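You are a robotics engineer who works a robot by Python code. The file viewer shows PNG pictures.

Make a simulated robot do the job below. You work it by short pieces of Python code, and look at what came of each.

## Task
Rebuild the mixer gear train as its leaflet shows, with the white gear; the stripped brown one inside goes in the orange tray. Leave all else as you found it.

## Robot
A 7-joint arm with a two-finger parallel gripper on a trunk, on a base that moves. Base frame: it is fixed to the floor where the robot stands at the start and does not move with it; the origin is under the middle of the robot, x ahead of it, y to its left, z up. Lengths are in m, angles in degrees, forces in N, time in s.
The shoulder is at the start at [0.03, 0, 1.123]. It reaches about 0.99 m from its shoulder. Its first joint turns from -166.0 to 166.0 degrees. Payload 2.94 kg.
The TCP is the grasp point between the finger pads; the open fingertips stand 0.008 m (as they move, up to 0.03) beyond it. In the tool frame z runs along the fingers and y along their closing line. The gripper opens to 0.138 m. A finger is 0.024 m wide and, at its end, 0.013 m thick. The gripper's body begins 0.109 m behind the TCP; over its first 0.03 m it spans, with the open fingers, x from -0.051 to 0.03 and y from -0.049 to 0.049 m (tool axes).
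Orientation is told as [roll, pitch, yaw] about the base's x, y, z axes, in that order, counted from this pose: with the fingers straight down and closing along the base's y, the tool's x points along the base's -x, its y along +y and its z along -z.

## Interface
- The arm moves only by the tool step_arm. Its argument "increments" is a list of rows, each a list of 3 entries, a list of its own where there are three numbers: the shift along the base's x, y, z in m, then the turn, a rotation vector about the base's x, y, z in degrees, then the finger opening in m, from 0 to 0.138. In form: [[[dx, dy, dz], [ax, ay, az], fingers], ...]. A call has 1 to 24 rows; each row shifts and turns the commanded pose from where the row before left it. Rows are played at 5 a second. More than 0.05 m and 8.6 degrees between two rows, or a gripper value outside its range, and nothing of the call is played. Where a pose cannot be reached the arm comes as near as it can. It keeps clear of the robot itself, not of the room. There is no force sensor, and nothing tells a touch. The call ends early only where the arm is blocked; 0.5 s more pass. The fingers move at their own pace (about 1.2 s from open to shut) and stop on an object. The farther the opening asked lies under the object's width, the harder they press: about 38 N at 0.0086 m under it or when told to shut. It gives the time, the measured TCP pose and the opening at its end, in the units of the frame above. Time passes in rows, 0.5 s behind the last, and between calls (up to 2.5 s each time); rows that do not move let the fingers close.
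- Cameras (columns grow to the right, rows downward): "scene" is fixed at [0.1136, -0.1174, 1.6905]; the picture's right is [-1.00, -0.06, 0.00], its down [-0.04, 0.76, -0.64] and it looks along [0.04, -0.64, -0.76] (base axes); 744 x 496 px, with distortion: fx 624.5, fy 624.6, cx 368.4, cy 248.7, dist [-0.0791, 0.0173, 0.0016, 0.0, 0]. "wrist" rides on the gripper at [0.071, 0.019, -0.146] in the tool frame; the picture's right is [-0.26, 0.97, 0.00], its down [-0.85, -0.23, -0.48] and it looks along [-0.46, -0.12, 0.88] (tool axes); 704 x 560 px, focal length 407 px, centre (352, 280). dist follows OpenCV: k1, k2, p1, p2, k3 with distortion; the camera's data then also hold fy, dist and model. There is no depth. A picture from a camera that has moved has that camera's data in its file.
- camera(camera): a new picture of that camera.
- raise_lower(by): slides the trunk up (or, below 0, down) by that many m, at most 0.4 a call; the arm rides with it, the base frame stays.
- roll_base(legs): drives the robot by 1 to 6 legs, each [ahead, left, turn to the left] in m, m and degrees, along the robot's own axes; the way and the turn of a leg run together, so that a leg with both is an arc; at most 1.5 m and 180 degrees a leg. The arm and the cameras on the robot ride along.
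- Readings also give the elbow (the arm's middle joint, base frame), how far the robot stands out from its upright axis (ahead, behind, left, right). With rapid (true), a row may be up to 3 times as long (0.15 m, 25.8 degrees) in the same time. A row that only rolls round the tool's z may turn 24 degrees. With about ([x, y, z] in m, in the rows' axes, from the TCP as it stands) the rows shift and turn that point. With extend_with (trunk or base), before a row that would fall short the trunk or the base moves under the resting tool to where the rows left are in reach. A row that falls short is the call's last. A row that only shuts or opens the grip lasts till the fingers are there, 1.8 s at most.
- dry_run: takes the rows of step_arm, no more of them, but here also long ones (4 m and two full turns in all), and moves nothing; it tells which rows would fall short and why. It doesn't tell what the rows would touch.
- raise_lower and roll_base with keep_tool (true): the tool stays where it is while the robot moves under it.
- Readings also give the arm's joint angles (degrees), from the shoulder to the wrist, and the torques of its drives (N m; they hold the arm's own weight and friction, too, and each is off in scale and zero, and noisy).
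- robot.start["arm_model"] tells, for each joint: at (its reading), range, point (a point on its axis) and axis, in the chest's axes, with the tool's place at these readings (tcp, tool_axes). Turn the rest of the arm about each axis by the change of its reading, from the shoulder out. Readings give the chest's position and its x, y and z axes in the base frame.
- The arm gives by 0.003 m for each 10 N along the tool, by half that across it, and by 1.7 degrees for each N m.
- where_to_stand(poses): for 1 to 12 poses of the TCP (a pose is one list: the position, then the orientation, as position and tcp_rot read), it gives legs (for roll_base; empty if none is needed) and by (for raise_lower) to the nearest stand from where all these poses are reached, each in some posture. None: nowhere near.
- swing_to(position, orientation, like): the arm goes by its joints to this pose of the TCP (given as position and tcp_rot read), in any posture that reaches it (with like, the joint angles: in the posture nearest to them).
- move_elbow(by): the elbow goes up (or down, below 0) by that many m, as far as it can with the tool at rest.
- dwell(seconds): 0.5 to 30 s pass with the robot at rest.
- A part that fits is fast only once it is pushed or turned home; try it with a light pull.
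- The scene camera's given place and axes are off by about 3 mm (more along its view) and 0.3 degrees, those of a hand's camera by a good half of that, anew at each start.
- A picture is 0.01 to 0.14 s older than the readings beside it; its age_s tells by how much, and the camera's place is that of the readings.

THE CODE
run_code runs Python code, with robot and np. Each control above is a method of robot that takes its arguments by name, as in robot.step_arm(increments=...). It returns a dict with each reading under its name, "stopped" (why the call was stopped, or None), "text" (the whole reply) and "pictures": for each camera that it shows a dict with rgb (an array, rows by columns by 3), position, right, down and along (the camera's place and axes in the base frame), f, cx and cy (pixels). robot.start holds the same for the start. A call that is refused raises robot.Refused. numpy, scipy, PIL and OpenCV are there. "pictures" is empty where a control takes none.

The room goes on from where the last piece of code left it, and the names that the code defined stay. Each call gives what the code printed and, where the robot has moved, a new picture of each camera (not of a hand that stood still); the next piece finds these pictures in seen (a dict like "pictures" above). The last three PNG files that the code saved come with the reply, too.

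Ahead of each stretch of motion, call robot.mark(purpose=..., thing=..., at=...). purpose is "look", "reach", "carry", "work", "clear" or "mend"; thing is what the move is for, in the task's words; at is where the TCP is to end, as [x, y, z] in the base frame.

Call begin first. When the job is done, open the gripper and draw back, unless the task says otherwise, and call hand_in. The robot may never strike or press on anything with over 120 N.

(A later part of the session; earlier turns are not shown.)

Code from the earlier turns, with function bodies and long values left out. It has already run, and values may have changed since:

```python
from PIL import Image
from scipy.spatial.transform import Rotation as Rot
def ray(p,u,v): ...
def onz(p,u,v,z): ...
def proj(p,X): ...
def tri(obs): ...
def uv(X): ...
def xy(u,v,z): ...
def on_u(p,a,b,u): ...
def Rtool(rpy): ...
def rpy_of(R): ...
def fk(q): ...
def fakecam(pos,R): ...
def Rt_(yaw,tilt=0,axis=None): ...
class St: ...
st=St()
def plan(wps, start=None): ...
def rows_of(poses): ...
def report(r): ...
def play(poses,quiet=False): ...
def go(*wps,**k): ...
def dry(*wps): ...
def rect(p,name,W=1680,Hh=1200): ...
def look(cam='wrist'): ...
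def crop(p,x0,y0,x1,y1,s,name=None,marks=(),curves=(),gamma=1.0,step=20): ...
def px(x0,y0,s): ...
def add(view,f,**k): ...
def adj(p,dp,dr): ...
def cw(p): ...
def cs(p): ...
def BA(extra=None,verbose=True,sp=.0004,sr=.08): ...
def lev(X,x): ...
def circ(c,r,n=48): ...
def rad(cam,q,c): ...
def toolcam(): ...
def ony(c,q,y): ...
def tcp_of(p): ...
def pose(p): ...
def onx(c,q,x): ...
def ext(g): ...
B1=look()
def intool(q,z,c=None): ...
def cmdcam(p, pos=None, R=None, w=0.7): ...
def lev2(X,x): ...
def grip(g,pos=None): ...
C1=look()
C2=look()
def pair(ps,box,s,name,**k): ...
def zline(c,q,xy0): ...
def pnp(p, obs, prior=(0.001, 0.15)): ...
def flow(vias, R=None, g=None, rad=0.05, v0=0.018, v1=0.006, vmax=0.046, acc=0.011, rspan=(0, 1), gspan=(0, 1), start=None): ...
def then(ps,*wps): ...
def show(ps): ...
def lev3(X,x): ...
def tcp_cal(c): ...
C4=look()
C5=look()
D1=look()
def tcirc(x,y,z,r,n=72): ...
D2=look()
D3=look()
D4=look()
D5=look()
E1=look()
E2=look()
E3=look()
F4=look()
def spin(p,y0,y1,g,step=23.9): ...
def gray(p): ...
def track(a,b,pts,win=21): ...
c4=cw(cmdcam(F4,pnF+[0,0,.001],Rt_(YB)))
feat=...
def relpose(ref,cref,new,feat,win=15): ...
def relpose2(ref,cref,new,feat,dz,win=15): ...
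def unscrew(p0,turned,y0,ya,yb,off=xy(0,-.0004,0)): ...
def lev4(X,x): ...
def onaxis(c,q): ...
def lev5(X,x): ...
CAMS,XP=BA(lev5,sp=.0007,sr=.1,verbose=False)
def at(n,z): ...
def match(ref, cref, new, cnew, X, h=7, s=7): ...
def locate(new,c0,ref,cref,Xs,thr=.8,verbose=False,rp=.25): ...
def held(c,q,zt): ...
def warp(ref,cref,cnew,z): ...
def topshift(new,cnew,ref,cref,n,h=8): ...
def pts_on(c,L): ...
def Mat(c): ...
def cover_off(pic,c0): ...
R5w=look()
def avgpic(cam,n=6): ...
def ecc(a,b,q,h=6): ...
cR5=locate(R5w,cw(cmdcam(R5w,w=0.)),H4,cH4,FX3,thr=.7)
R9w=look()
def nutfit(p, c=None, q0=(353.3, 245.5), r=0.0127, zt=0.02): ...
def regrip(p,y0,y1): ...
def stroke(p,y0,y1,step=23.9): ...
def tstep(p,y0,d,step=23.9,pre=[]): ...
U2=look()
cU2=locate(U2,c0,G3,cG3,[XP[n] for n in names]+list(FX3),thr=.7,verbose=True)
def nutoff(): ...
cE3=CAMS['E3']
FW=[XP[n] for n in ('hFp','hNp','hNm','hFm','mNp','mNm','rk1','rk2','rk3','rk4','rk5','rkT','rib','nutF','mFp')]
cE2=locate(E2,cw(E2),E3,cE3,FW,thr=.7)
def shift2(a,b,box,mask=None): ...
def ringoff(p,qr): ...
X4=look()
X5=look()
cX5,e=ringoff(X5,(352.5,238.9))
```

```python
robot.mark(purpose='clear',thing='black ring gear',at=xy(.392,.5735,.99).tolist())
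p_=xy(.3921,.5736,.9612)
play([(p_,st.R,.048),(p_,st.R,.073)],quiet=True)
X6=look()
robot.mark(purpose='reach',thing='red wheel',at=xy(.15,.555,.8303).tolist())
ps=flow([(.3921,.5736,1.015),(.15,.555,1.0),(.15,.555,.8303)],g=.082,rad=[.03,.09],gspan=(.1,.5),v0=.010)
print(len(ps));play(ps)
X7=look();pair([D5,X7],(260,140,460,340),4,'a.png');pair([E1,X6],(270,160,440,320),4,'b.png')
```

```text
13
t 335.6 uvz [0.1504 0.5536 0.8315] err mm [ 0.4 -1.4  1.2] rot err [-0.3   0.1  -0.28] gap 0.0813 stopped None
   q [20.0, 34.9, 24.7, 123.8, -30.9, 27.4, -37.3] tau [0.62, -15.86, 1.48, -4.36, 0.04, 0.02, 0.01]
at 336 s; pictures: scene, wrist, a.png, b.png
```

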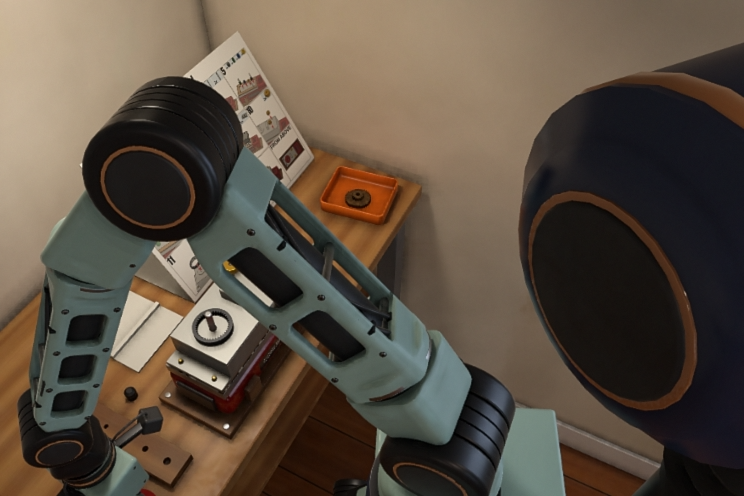

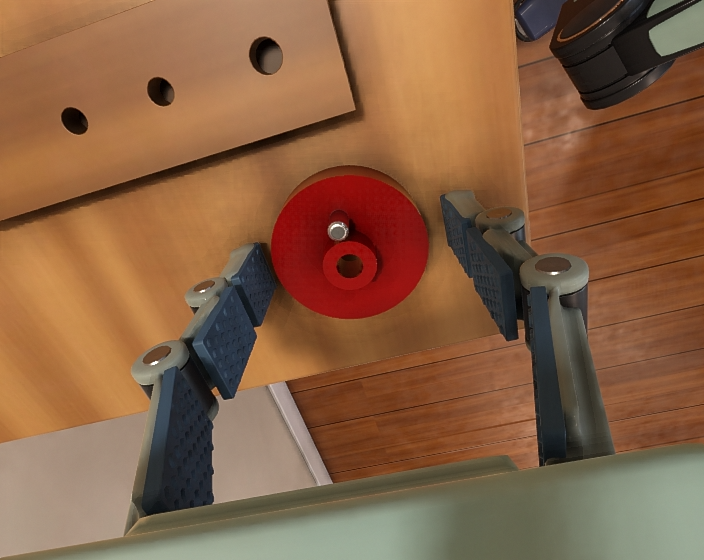

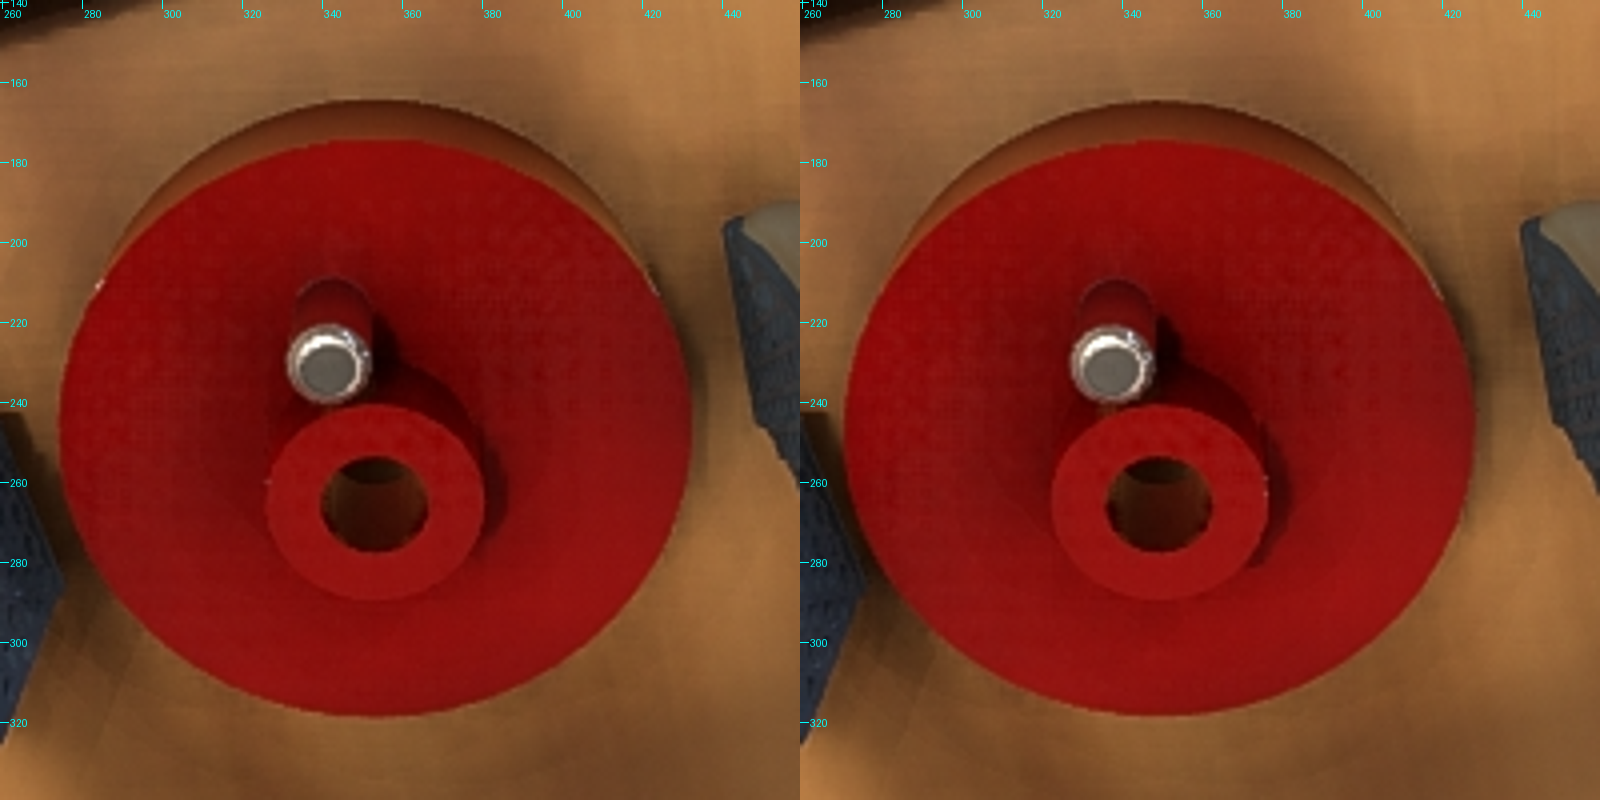

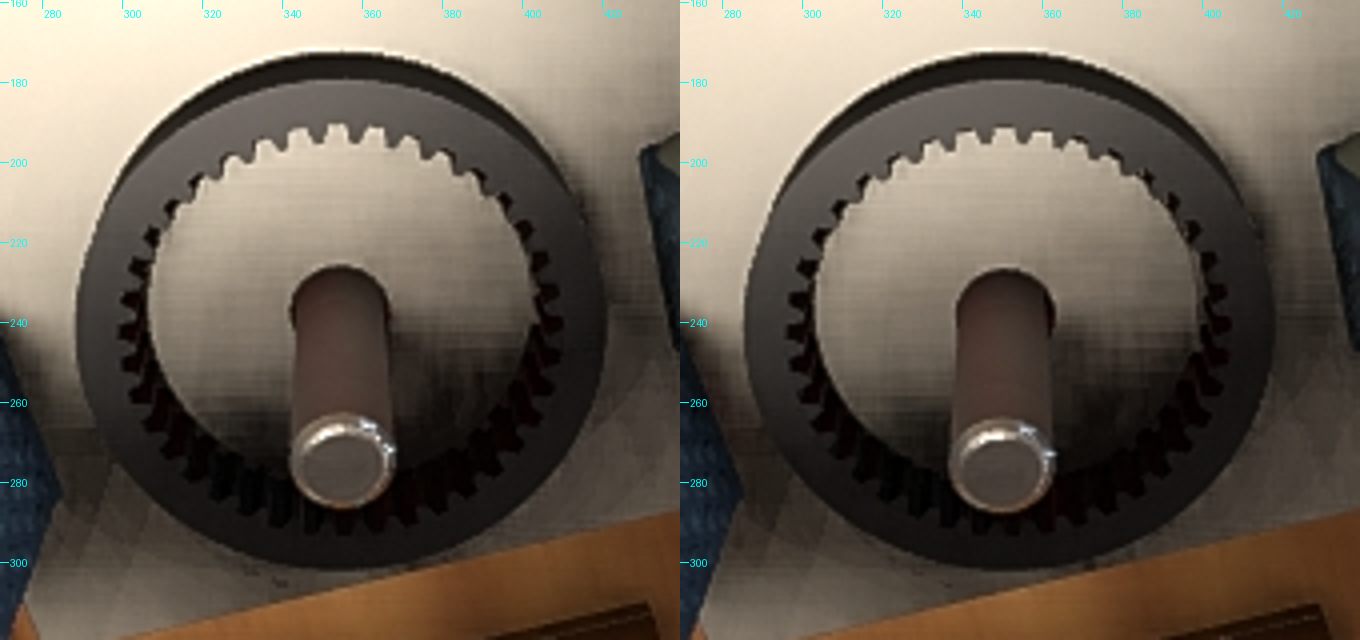

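```python
d=intool((349.3,265.3),.0005)-intool((353.3,265.3),0.0);dw=st.R@d;print(d,uv(dw))
p_=st.p+dw*.8
play([(p_,st.R,.082),(p_,st.R,.056)])
X8=look();pair([D2,D4,X8],(260,140,460,340),3,'a.png')
Image.fromarray(np.hstack([D2['rgb'],D3['rgb']])).save('b.png')
```

```text
[ 0.0002 -0.0016  0.0005] [ 0.0002  0.0016 -0.0005]
t 336.5 uvz [0.1497 0.5558 0.8325] err mm [-0.4 -0.4  2.6] rot err [-0.2   0.1  -0.28] gap 0.0658 stopped None
   q [19.9, 35.0, 24.7, 123.4, -30.8, 27.7, -37.3] tau [0.79, -16.06, 1.64, -4.0, 0.21, 0.09, 0.02]
at 337 s; pictures: scene, wrist, a.png, b.png
```

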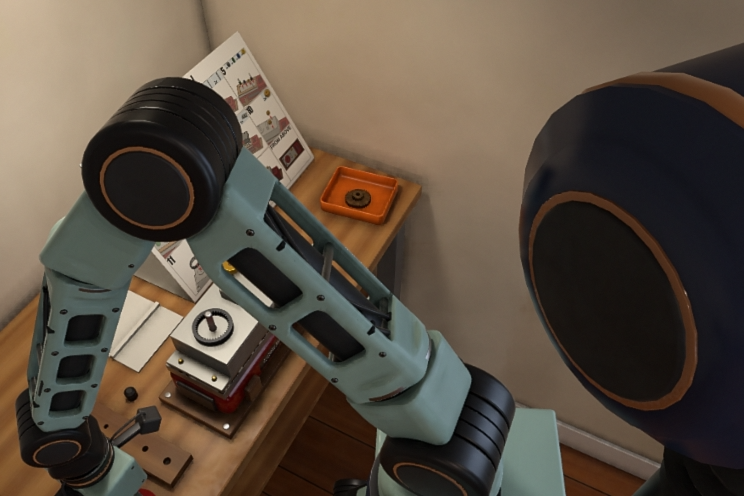

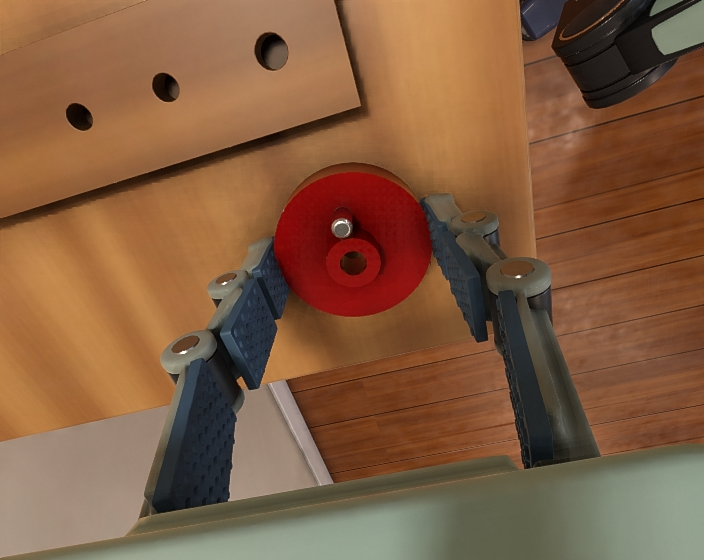

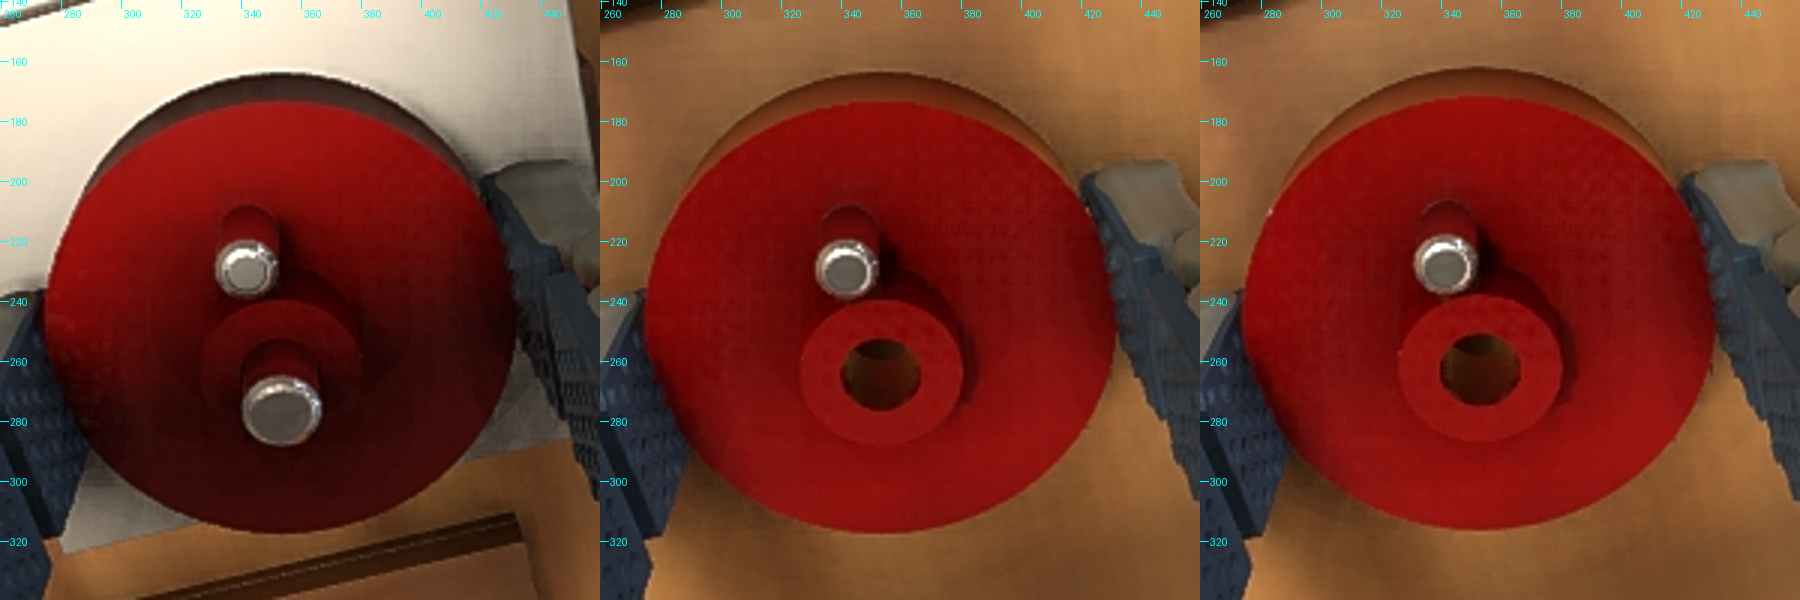

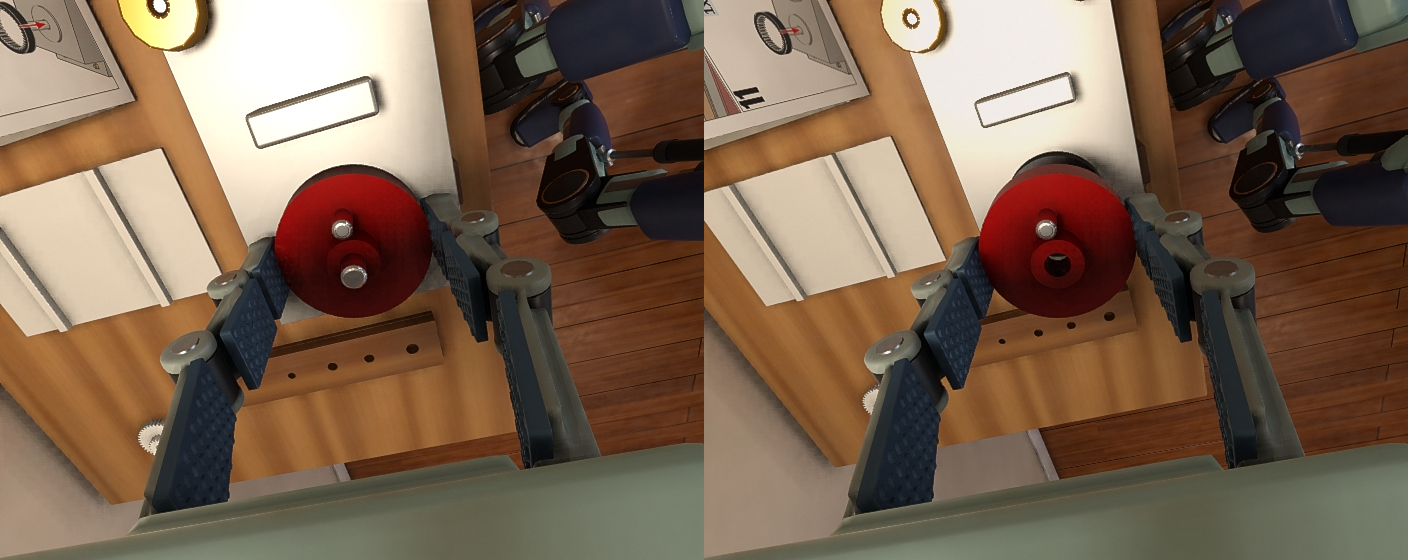

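```python
robot.mark(purpose='carry',thing='red wheel',at=xy(.3922,.5728,.9630).tolist())
q=uv(st.p)
ps=flow([(q[0],q[1],1.03),(.3917,.5726,1.03),(.3917,.5726,1.0045)],rad=[.09,.02],v0=.012,v1=.005)
print(len(ps));play(ps)
cD2=locate(D2,cw(D2),E2,cE2,FW,thr=.7);print(uv(tcp_cal(cD2)[0]))
cD3=locate(D3,cw(D3),E3,cE3,FW,thr=.7);print(uv(tcp_cal(cD3)[0]))
def wheeloff(p):
    c=locate(p,cw(cmdcam(p,w=.5)),*((D3,cD3) if st.p[2]>.99 else (D2,cD2)),FW,thr=.8);t=uv(tcp_cal(c)[0])
    s1=shift2(D3,p,(326,215,358,243));s2=shift2(D3,p,(300,295,400,322));print('in hand',s1,s2)
    qh=np.array([353.2,264.3]);dr=1e3*uv(held(c,qh+s1[0],0.0)-held(cD2,qh,0.0))
    print('tcp',t,'wheel from old seat',dr.round(2),'abs',uv(held(c,qh+s1[0],0.0)),'tilt',uv(np.degrees(Rot.from_matrix(tcp_cal(c)[1]@tcp_cal(cD2)[1].T).as_rotvec())));return c,dr
Y1=look();cY1,e=wheeloff(Y1);print(uv(held(cD2,(353.2,264.3),0.0)),uv(XP['shaft']))
pair([D3,Y1],(300,200,410,310),6,'a.png')
```

```text
13
t 339.6 uvz [0.3915 0.571  1.0058] err mm [-0.2 -1.6  1.3] rot err [ 0.3  -0.1  -0.28] gap 0.0658 stopped None
   q [57.2, 9.6, 24.3, 120.7, -5.1, 50.7, -96.1] tau [0.75, -12.94, 0.3, -6.88, 0.22, 0.0, 0.04]
located on 11 of 15 median px 0.09 max 0.17
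[0.3937 0.5733 0.9632]
located on 13 of 15 median px 0.05 max 0.1
[0.3938 0.573  1.0155]
located on 13 of 15 median px 0.09 max 1.16
in hand (array([-0.31, -1.73], dtype=float32), 0.993) (array([ 0.77, -0.31], dtype=float32), 0.862)
tcp [0.3922 0.5718 1.0054] wheel from old seat [-0.77 -1.54 42.14] abs [0.3939 0.5715 1.0054] tilt [-0.177  -0.0017 -0.0337]
[0.3946 0.5731 0.9632] [0.3936 0.5732 0.9726]
at 340 s; pictures: scene, wrist, a.png
```

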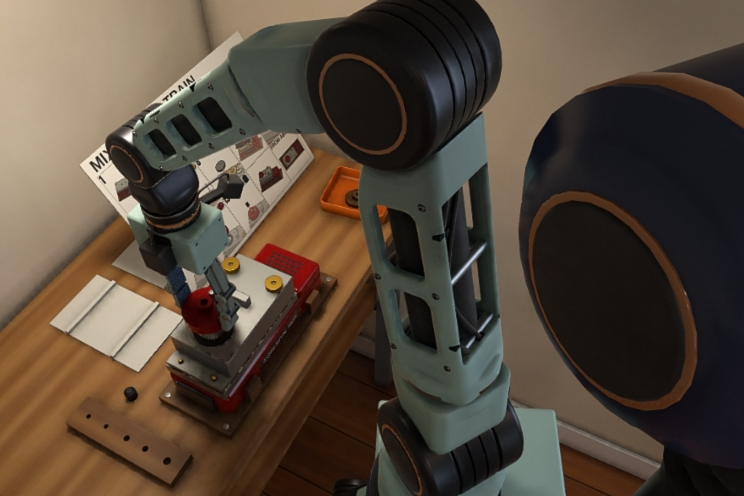

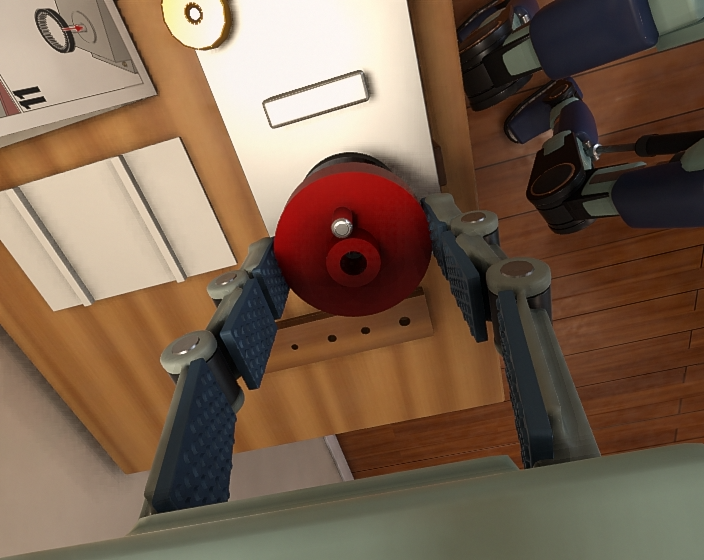

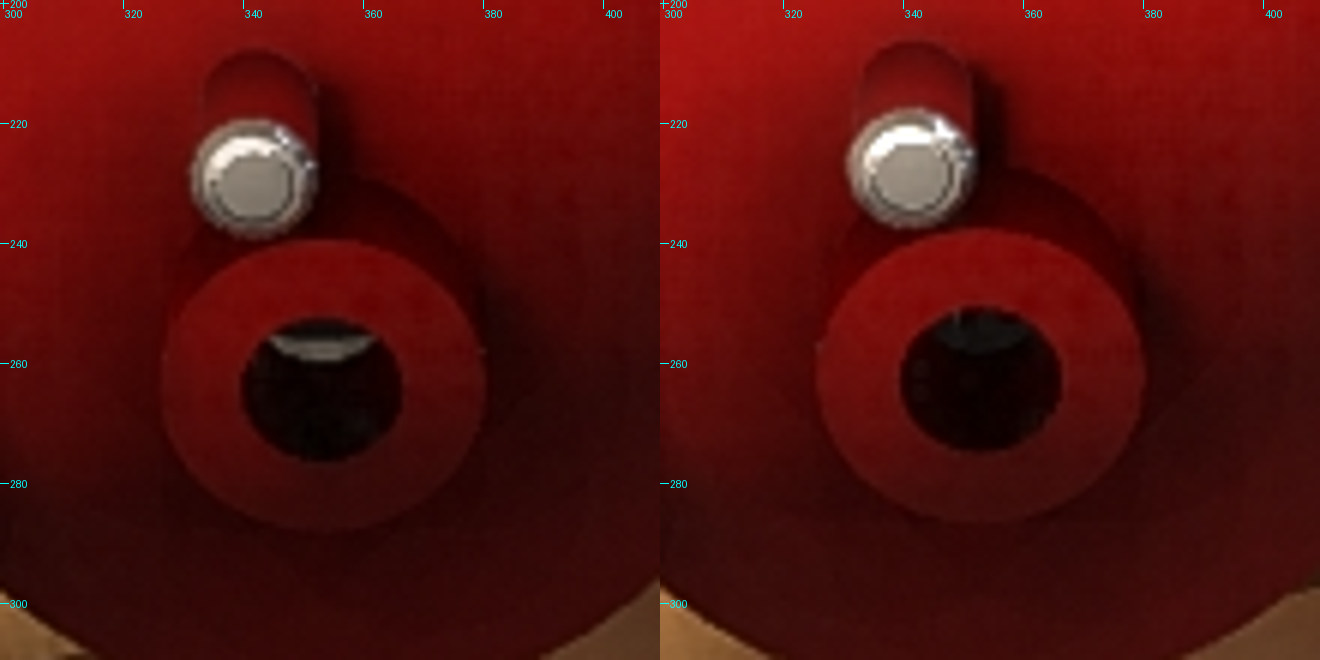

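```python
go((xy(.3924,.5736,1.000),st.R,.056,.003),(xy(.3924,.5736,.9925),st.R,.056,.004))
Y2=look();cY2,e=wheeloff(Y2)
```

```text
t 340.7 uvz [0.393  0.5738 0.994 ] err mm [0.6 0.2 1.5] rot err [ 0.2  -0.   -0.28] gap 0.0658 stopped None
   q [60.1, 11.4, 27.5, 121.2, -7.0, 48.9, -94.5] tau [0.51, -12.78, 0.32, -6.8, 0.2, -0.17, 0.06]
located on 14 of 15 median px 0.07 max 2.36
in hand (array([-0.32, -1.73], dtype=float32), 0.995) (array([ 0.67, -0.66], dtype=float32), 0.778)
tcp [0.3932 0.5736 0.9932] wheel from old seat [ 0.23  0.22 29.94] abs [0.3949 0.5733 0.9932] tilt [-0.2019  0.0301 -0.051 ]
at 341 s; pictures: scene, wrist
```

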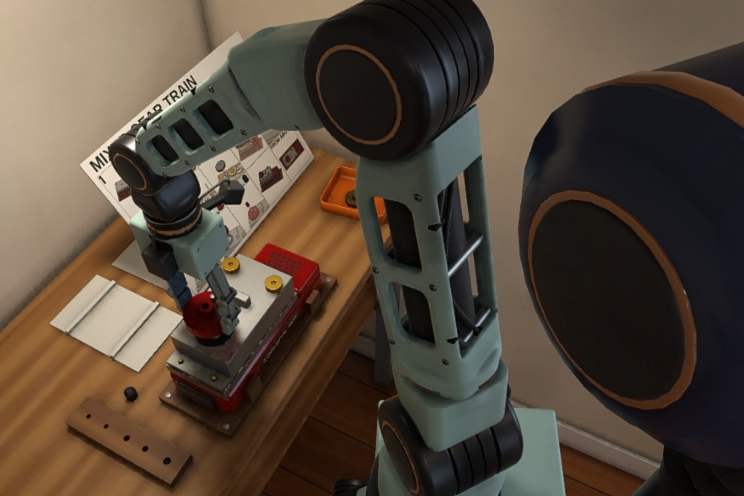

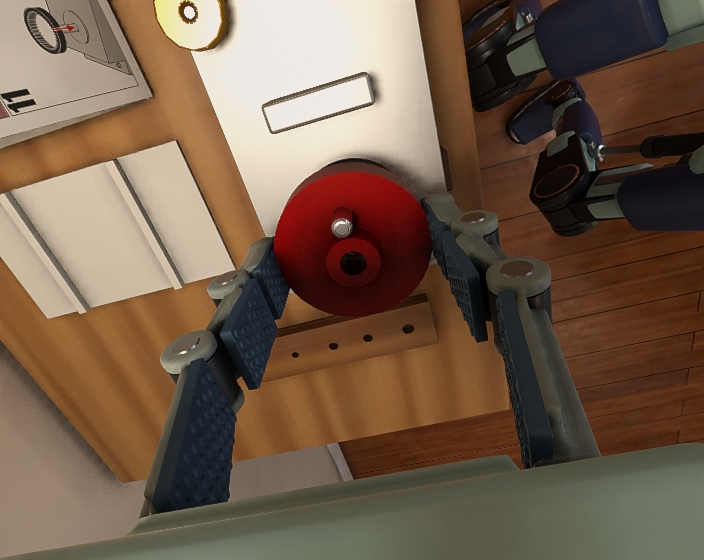

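```python
go((xy(.3923,.5735,.9840),st.R,.056,.003))
if st.last['position'][2]<.9872:
    go((xy(.3923,.5735,.9700),st.R,.056,.005),(xy(.3923,.5735,.9605),st.R,.056,.003))
Y3=look();cY3,e=wheeloff(Y3);pair([D2,Y3],(260,140,460,340),4,'a.png')
```

```text
t 341.6 uvz [0.3932 0.5725 0.9853] err mm [ 0.9 -1.   1.3] rot err [ 0.2  -0.   -0.38] gap 0.0658 stopped None
   q [59.7, 12.4, 27.3, 121.7, -7.6, 47.5, -93.9] tau [0.22, -13.25, 0.34, -6.85, 0.06, -0.15, 0.07]
t 343.2 uvz [0.393  0.5744 0.9643] err mm [0.7 0.9 3.8] rot err [-0.1   0.1  -0.18] gap 0.0658 stopped None
   q [58.7, 15.0, 26.4, 122.7, -9.5, 44.3, -92.3] tau [0.37, -10.66, 0.87, -5.6, 0.47, -0.96, 0.1]
located on 13 of 15 median px 0.08 max 1.5
in hand (array([-0.28, -1.69], dtype=float32), 0.994) (array([-0.8 , -1.38], dtype=float32), 0.855)
tcp [0.3931 0.5733 0.9633] wheel from old seat [ 0.14 -0.03  0.06] abs [0.3948 0.573  0.9633] tilt [-0.3221  0.0198 -0.0246]
at 343 s; pictures: scene, wrist, a.png
```

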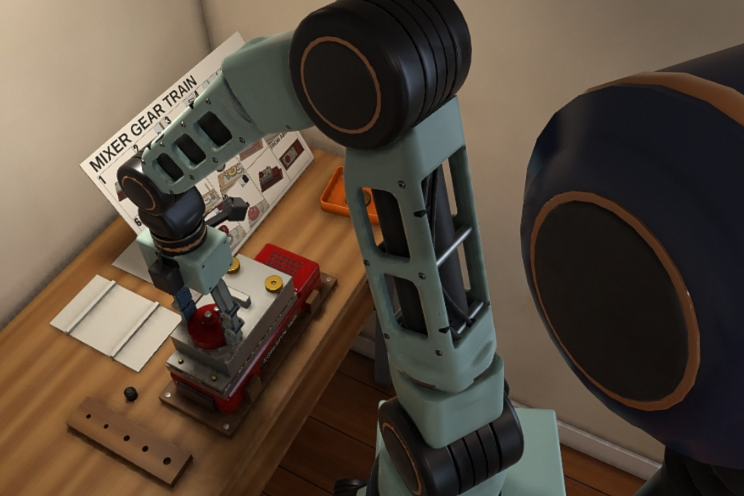

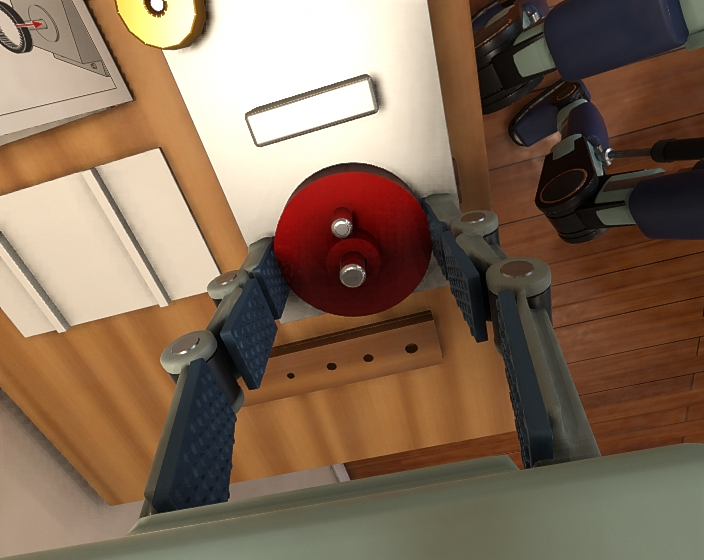

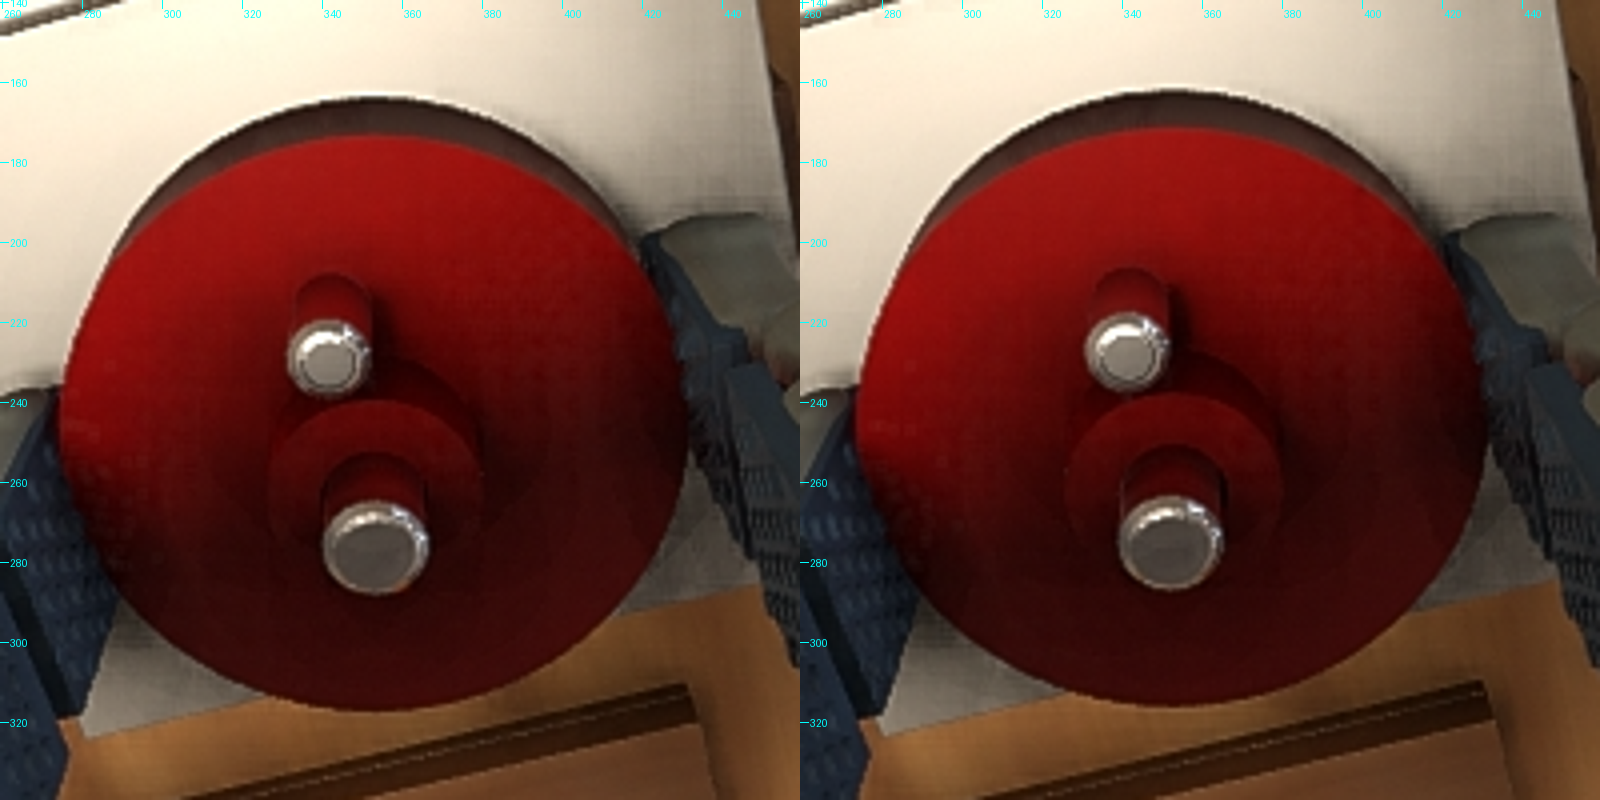

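```python
robot.mark(purpose='work',thing='red wheel',at=xy(.3923,.5734,.9630).tolist())
go((xy(.3923,.5734,.9565),st.R,.056,.002))
Y4=look();cY4,e=wheeloff(Y4)
go((xy(.3923,.5734,.9655),st.R,.056,.003))
Y5p=look();cY5,e=wheeloff(Y5p)
```

```text
t 344.0 uvz [0.393  0.5746 0.9643] err mm [0.7 1.2 7.8] rot err [-0.2   0.1  -0.18] gap 0.0658 stopped None
   q [58.6, 15.2, 26.4, 122.6, -9.5, 44.4, -92.2] tau [0.31, -7.13, -0.1, -3.25, 0.19, -1.08, -0.04]
located on 13 of 15 median px 0.07 max 1.54
in hand (array([-0.28, -1.7 ], dtype=float32), 0.994) (array([-0.83, -1.42], dtype=float32), 0.85)
tcp [0.3931 0.5737 0.9632] wheel from old seat [0.09 0.31 0.01] abs [0.3947 0.5734 0.9632] tilt [-0.3695  0.079  -0.0318]
t 345.0 uvz [0.3925 0.5725 0.9664] err mm [ 0.2 -0.9  0.9] rot err [ 0.    0.   -0.18] gap 0.0658 stopped None
   q [58.8, 14.4, 26.5, 122.8, -9.1, 44.5, -92.6] tau [0.62, -13.72, 0.84, -6.78, 0.21, 0.07, 0.04]
located on 13 of 15 median px 0.08 max 2.12
in hand (array([-0.33, -1.7 ], dtype=float32), 0.994) (array([-0.91, -1.46], dtype=float32), 0.836)
tcp [0.393  0.5736 0.966 ] wheel from old seat [0.06 0.26 2.83] abs [0.3947 0.5733 0.966 ] tilt [-0.1868  0.002  -0.0513]
at 345 s; pictures: scene, wrist
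```

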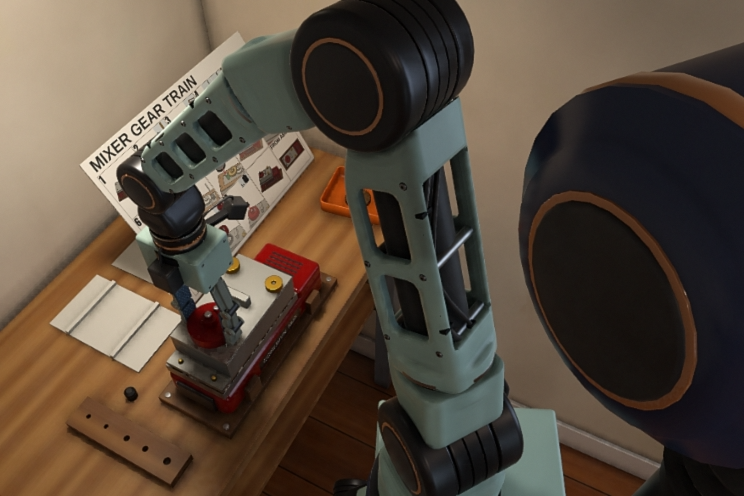

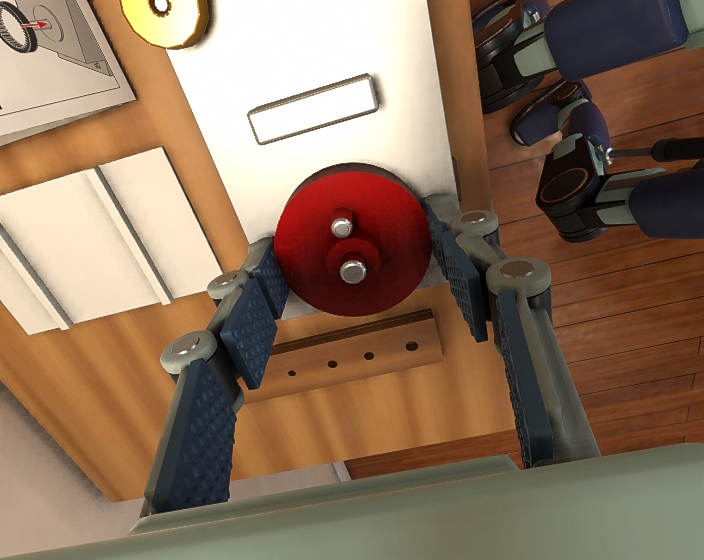

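```python
go((xy(.3923,.5732,.9618),st.R,.056,.003))
robot.mark(purpose='clear',thing='red wheel',at=xy(.3923,.5732,.99).tolist())
play([(st.p,st.R,.082)],quiet=True)
Y6=look();pair([D1,Y6],(260,140,460,340),4,'a.png')
for n in ['B1','C1','C2','C3','C4','C5']:
    t,R=tcp_of(globals()[n]);print(n,uv(t),rpy_of(R))
ims=[np.array(crop(p,290,170,420,320,4)) for p in (B1,C1,C2,C4,C5)]
Image.fromarray(np.vstack([np.hstack(ims[:3]),np.hstack(ims[3:]+[ims[0]*0])])).save('b.png')
cR9=relpose2(F4,c4,R9w,feat,.017)[2]
ims=[]
for p,c in ((U2,cU2),(R9w,cR9),(R5w,cR5)):
    q=proj(c,xy(.29,.685,.81))[0].round().astype(int)
    ims.append(np.array(crop(p,q[0]-25,q[1]-25,q[0]+25,q[1]+25,10,curves=[proj(c,circ(xy(.29,.685,z),r,32)) for z,r in ((.8015,.008),(.8205,.005))],gamma=.5,step=10)))
Image.fromarray(np.hstack(ims)).save('c.png')
```

```text
t 345.7 uvz [0.3924 0.5735 0.9646] err mm [0.1 0.3 2.8] rot err [ 0.    0.   -0.18] gap 0.0658 stopped None
   q [58.7, 14.8, 26.4, 122.9, -9.4, 44.1, -92.3] tau [0.24, -12.65, 0.37, -6.37, 0.1, -0.15, 0.08]
B1 [0.3947 0.5712 0.9943] [-0.1424  0.1266 66.2074]
C1 [0.3933 0.5746 0.9935] [-0.0006  0.0174 66.1689]
C2 [0.3944 0.574  1.027 ] [-0.1243 -0.0171 66.1365]
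C3 [0.2895 0.6856 0.8371] [-0.1645 -0.0121 66.1175]
C4 [0.2894 0.6856 0.8347] [-0.0548 -0.0478 66.1859]
C5 [0.2894 0.6856 0.8346] [-0.0615 -0.0445 66.1856]
at 346 s; pictures: scene, wrist, a.png, b.png, c.png
```

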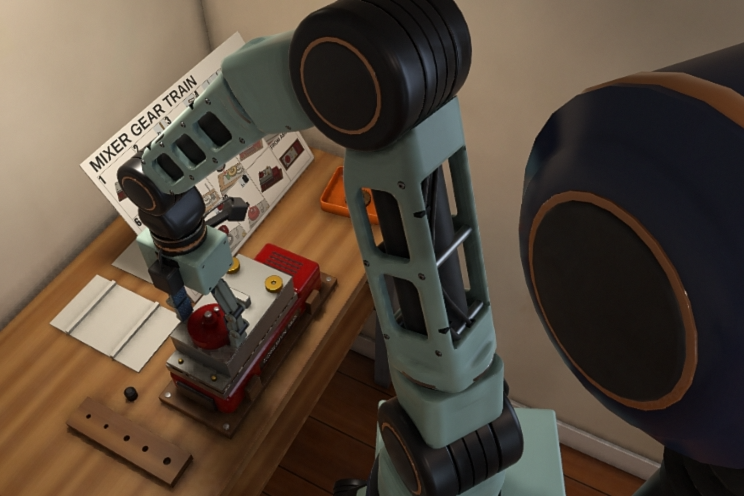

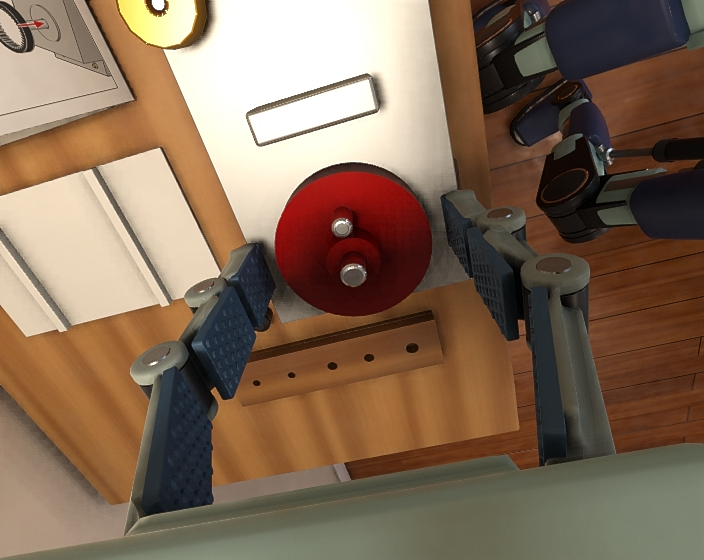

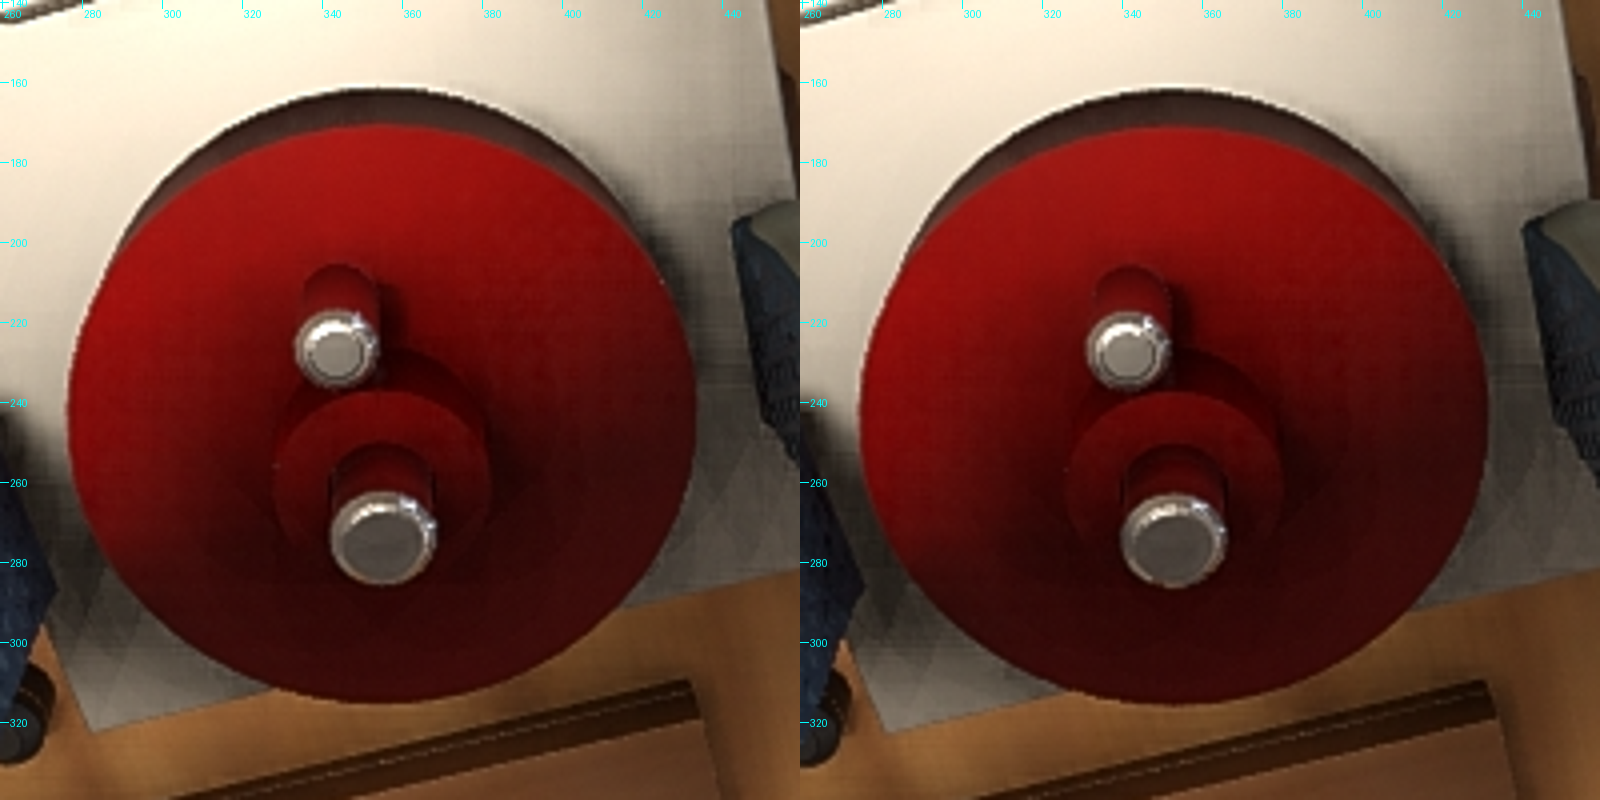

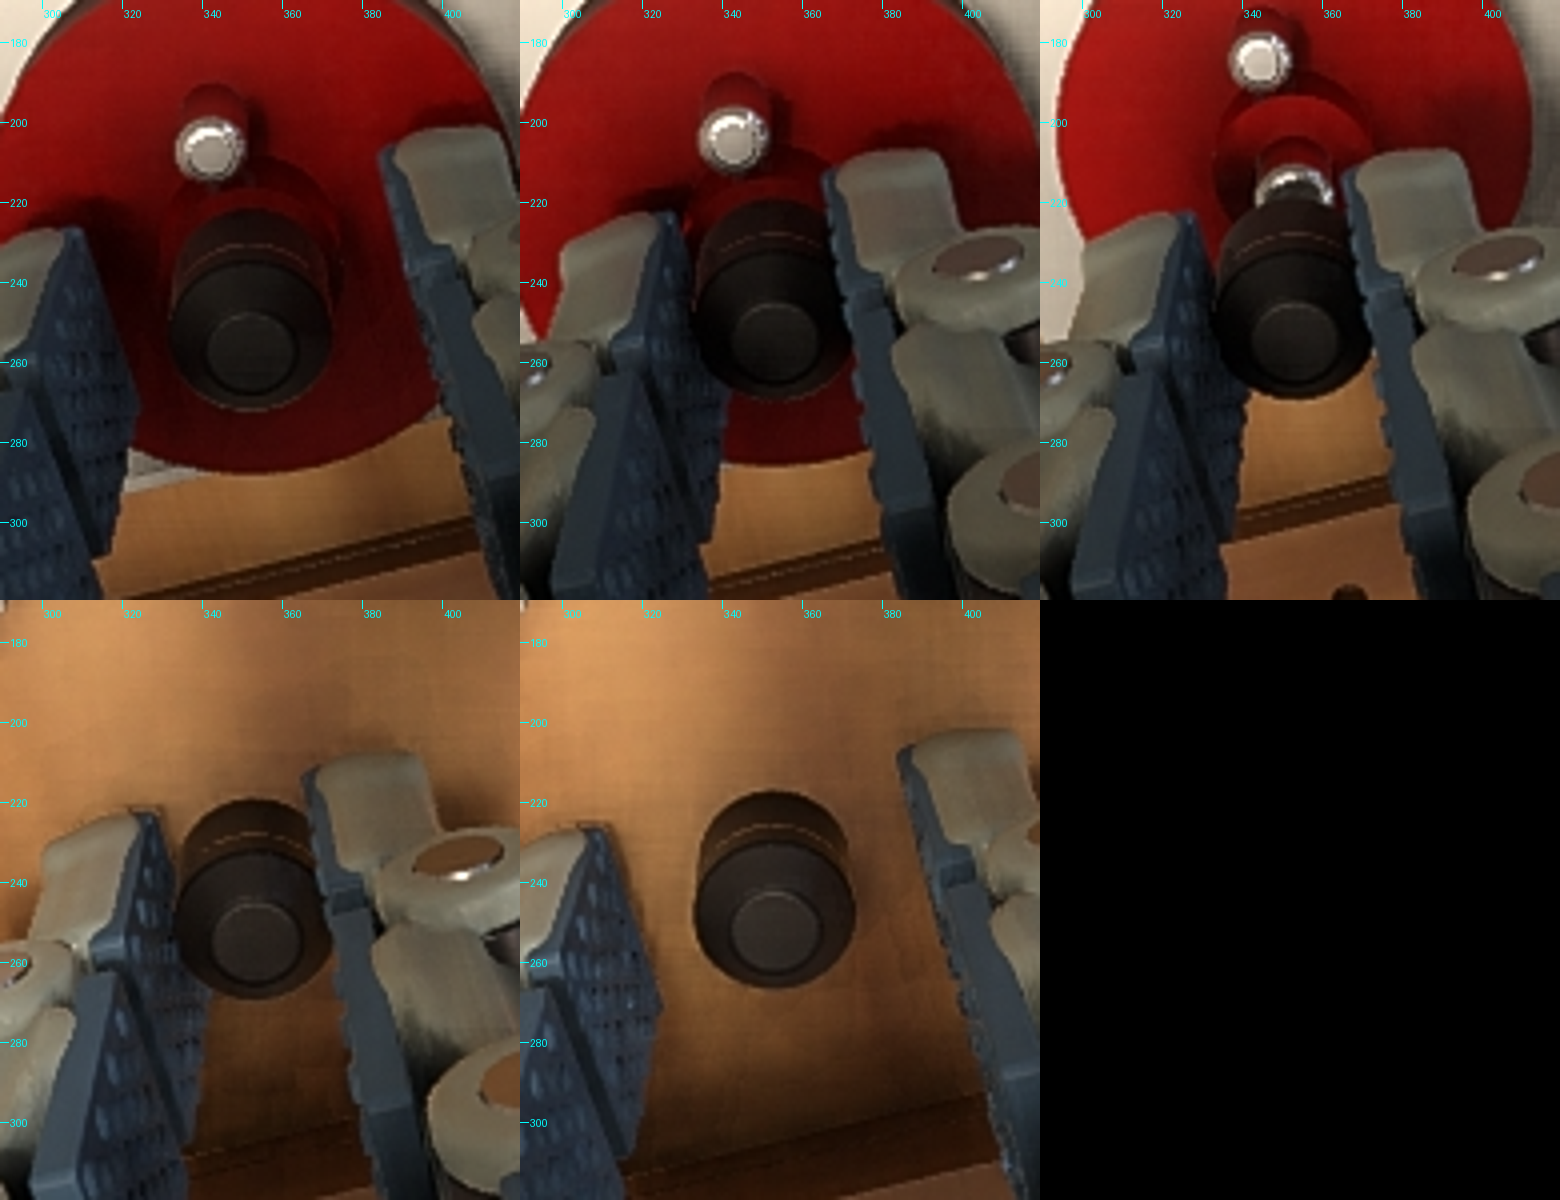

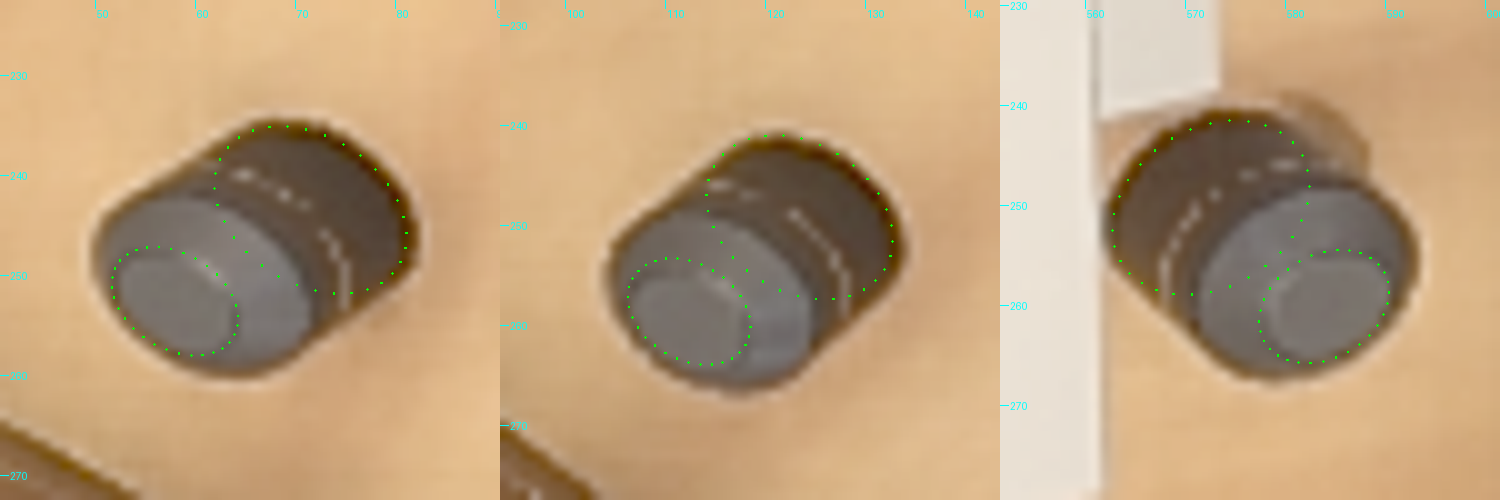

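```python
robot.mark(purpose='reach',thing='black cap',at=xy(.29,.685,.8326).tolist())
ps=flow([(.3923,.5732,1.018),(.29,.685,1.01),(.29,.685,.8326)],g=.034,rad=[.03,.07],gspan=(.2,.7),v0=.010)
print(len(ps));play(ps)
Z1=look();pair([C4,C5,Z1],(310,200,400,290),6,'a.png',gamma=.6)
```

```text
12
t 349.2 uvz [0.2899 0.6834 0.8331] err mm [-0.1 -1.6  0.5] rot err [ 0.    0.   -0.28] gap 0.0342 stopped None
   q [37.3, 42.9, 21.8, 104.7, -24.8, 37.2, -66.8] tau [0.32, -20.33, 1.8, -5.16, 0.07, -0.21, 0.09]
at 349 s; pictures: scene, wrist, a.png
```

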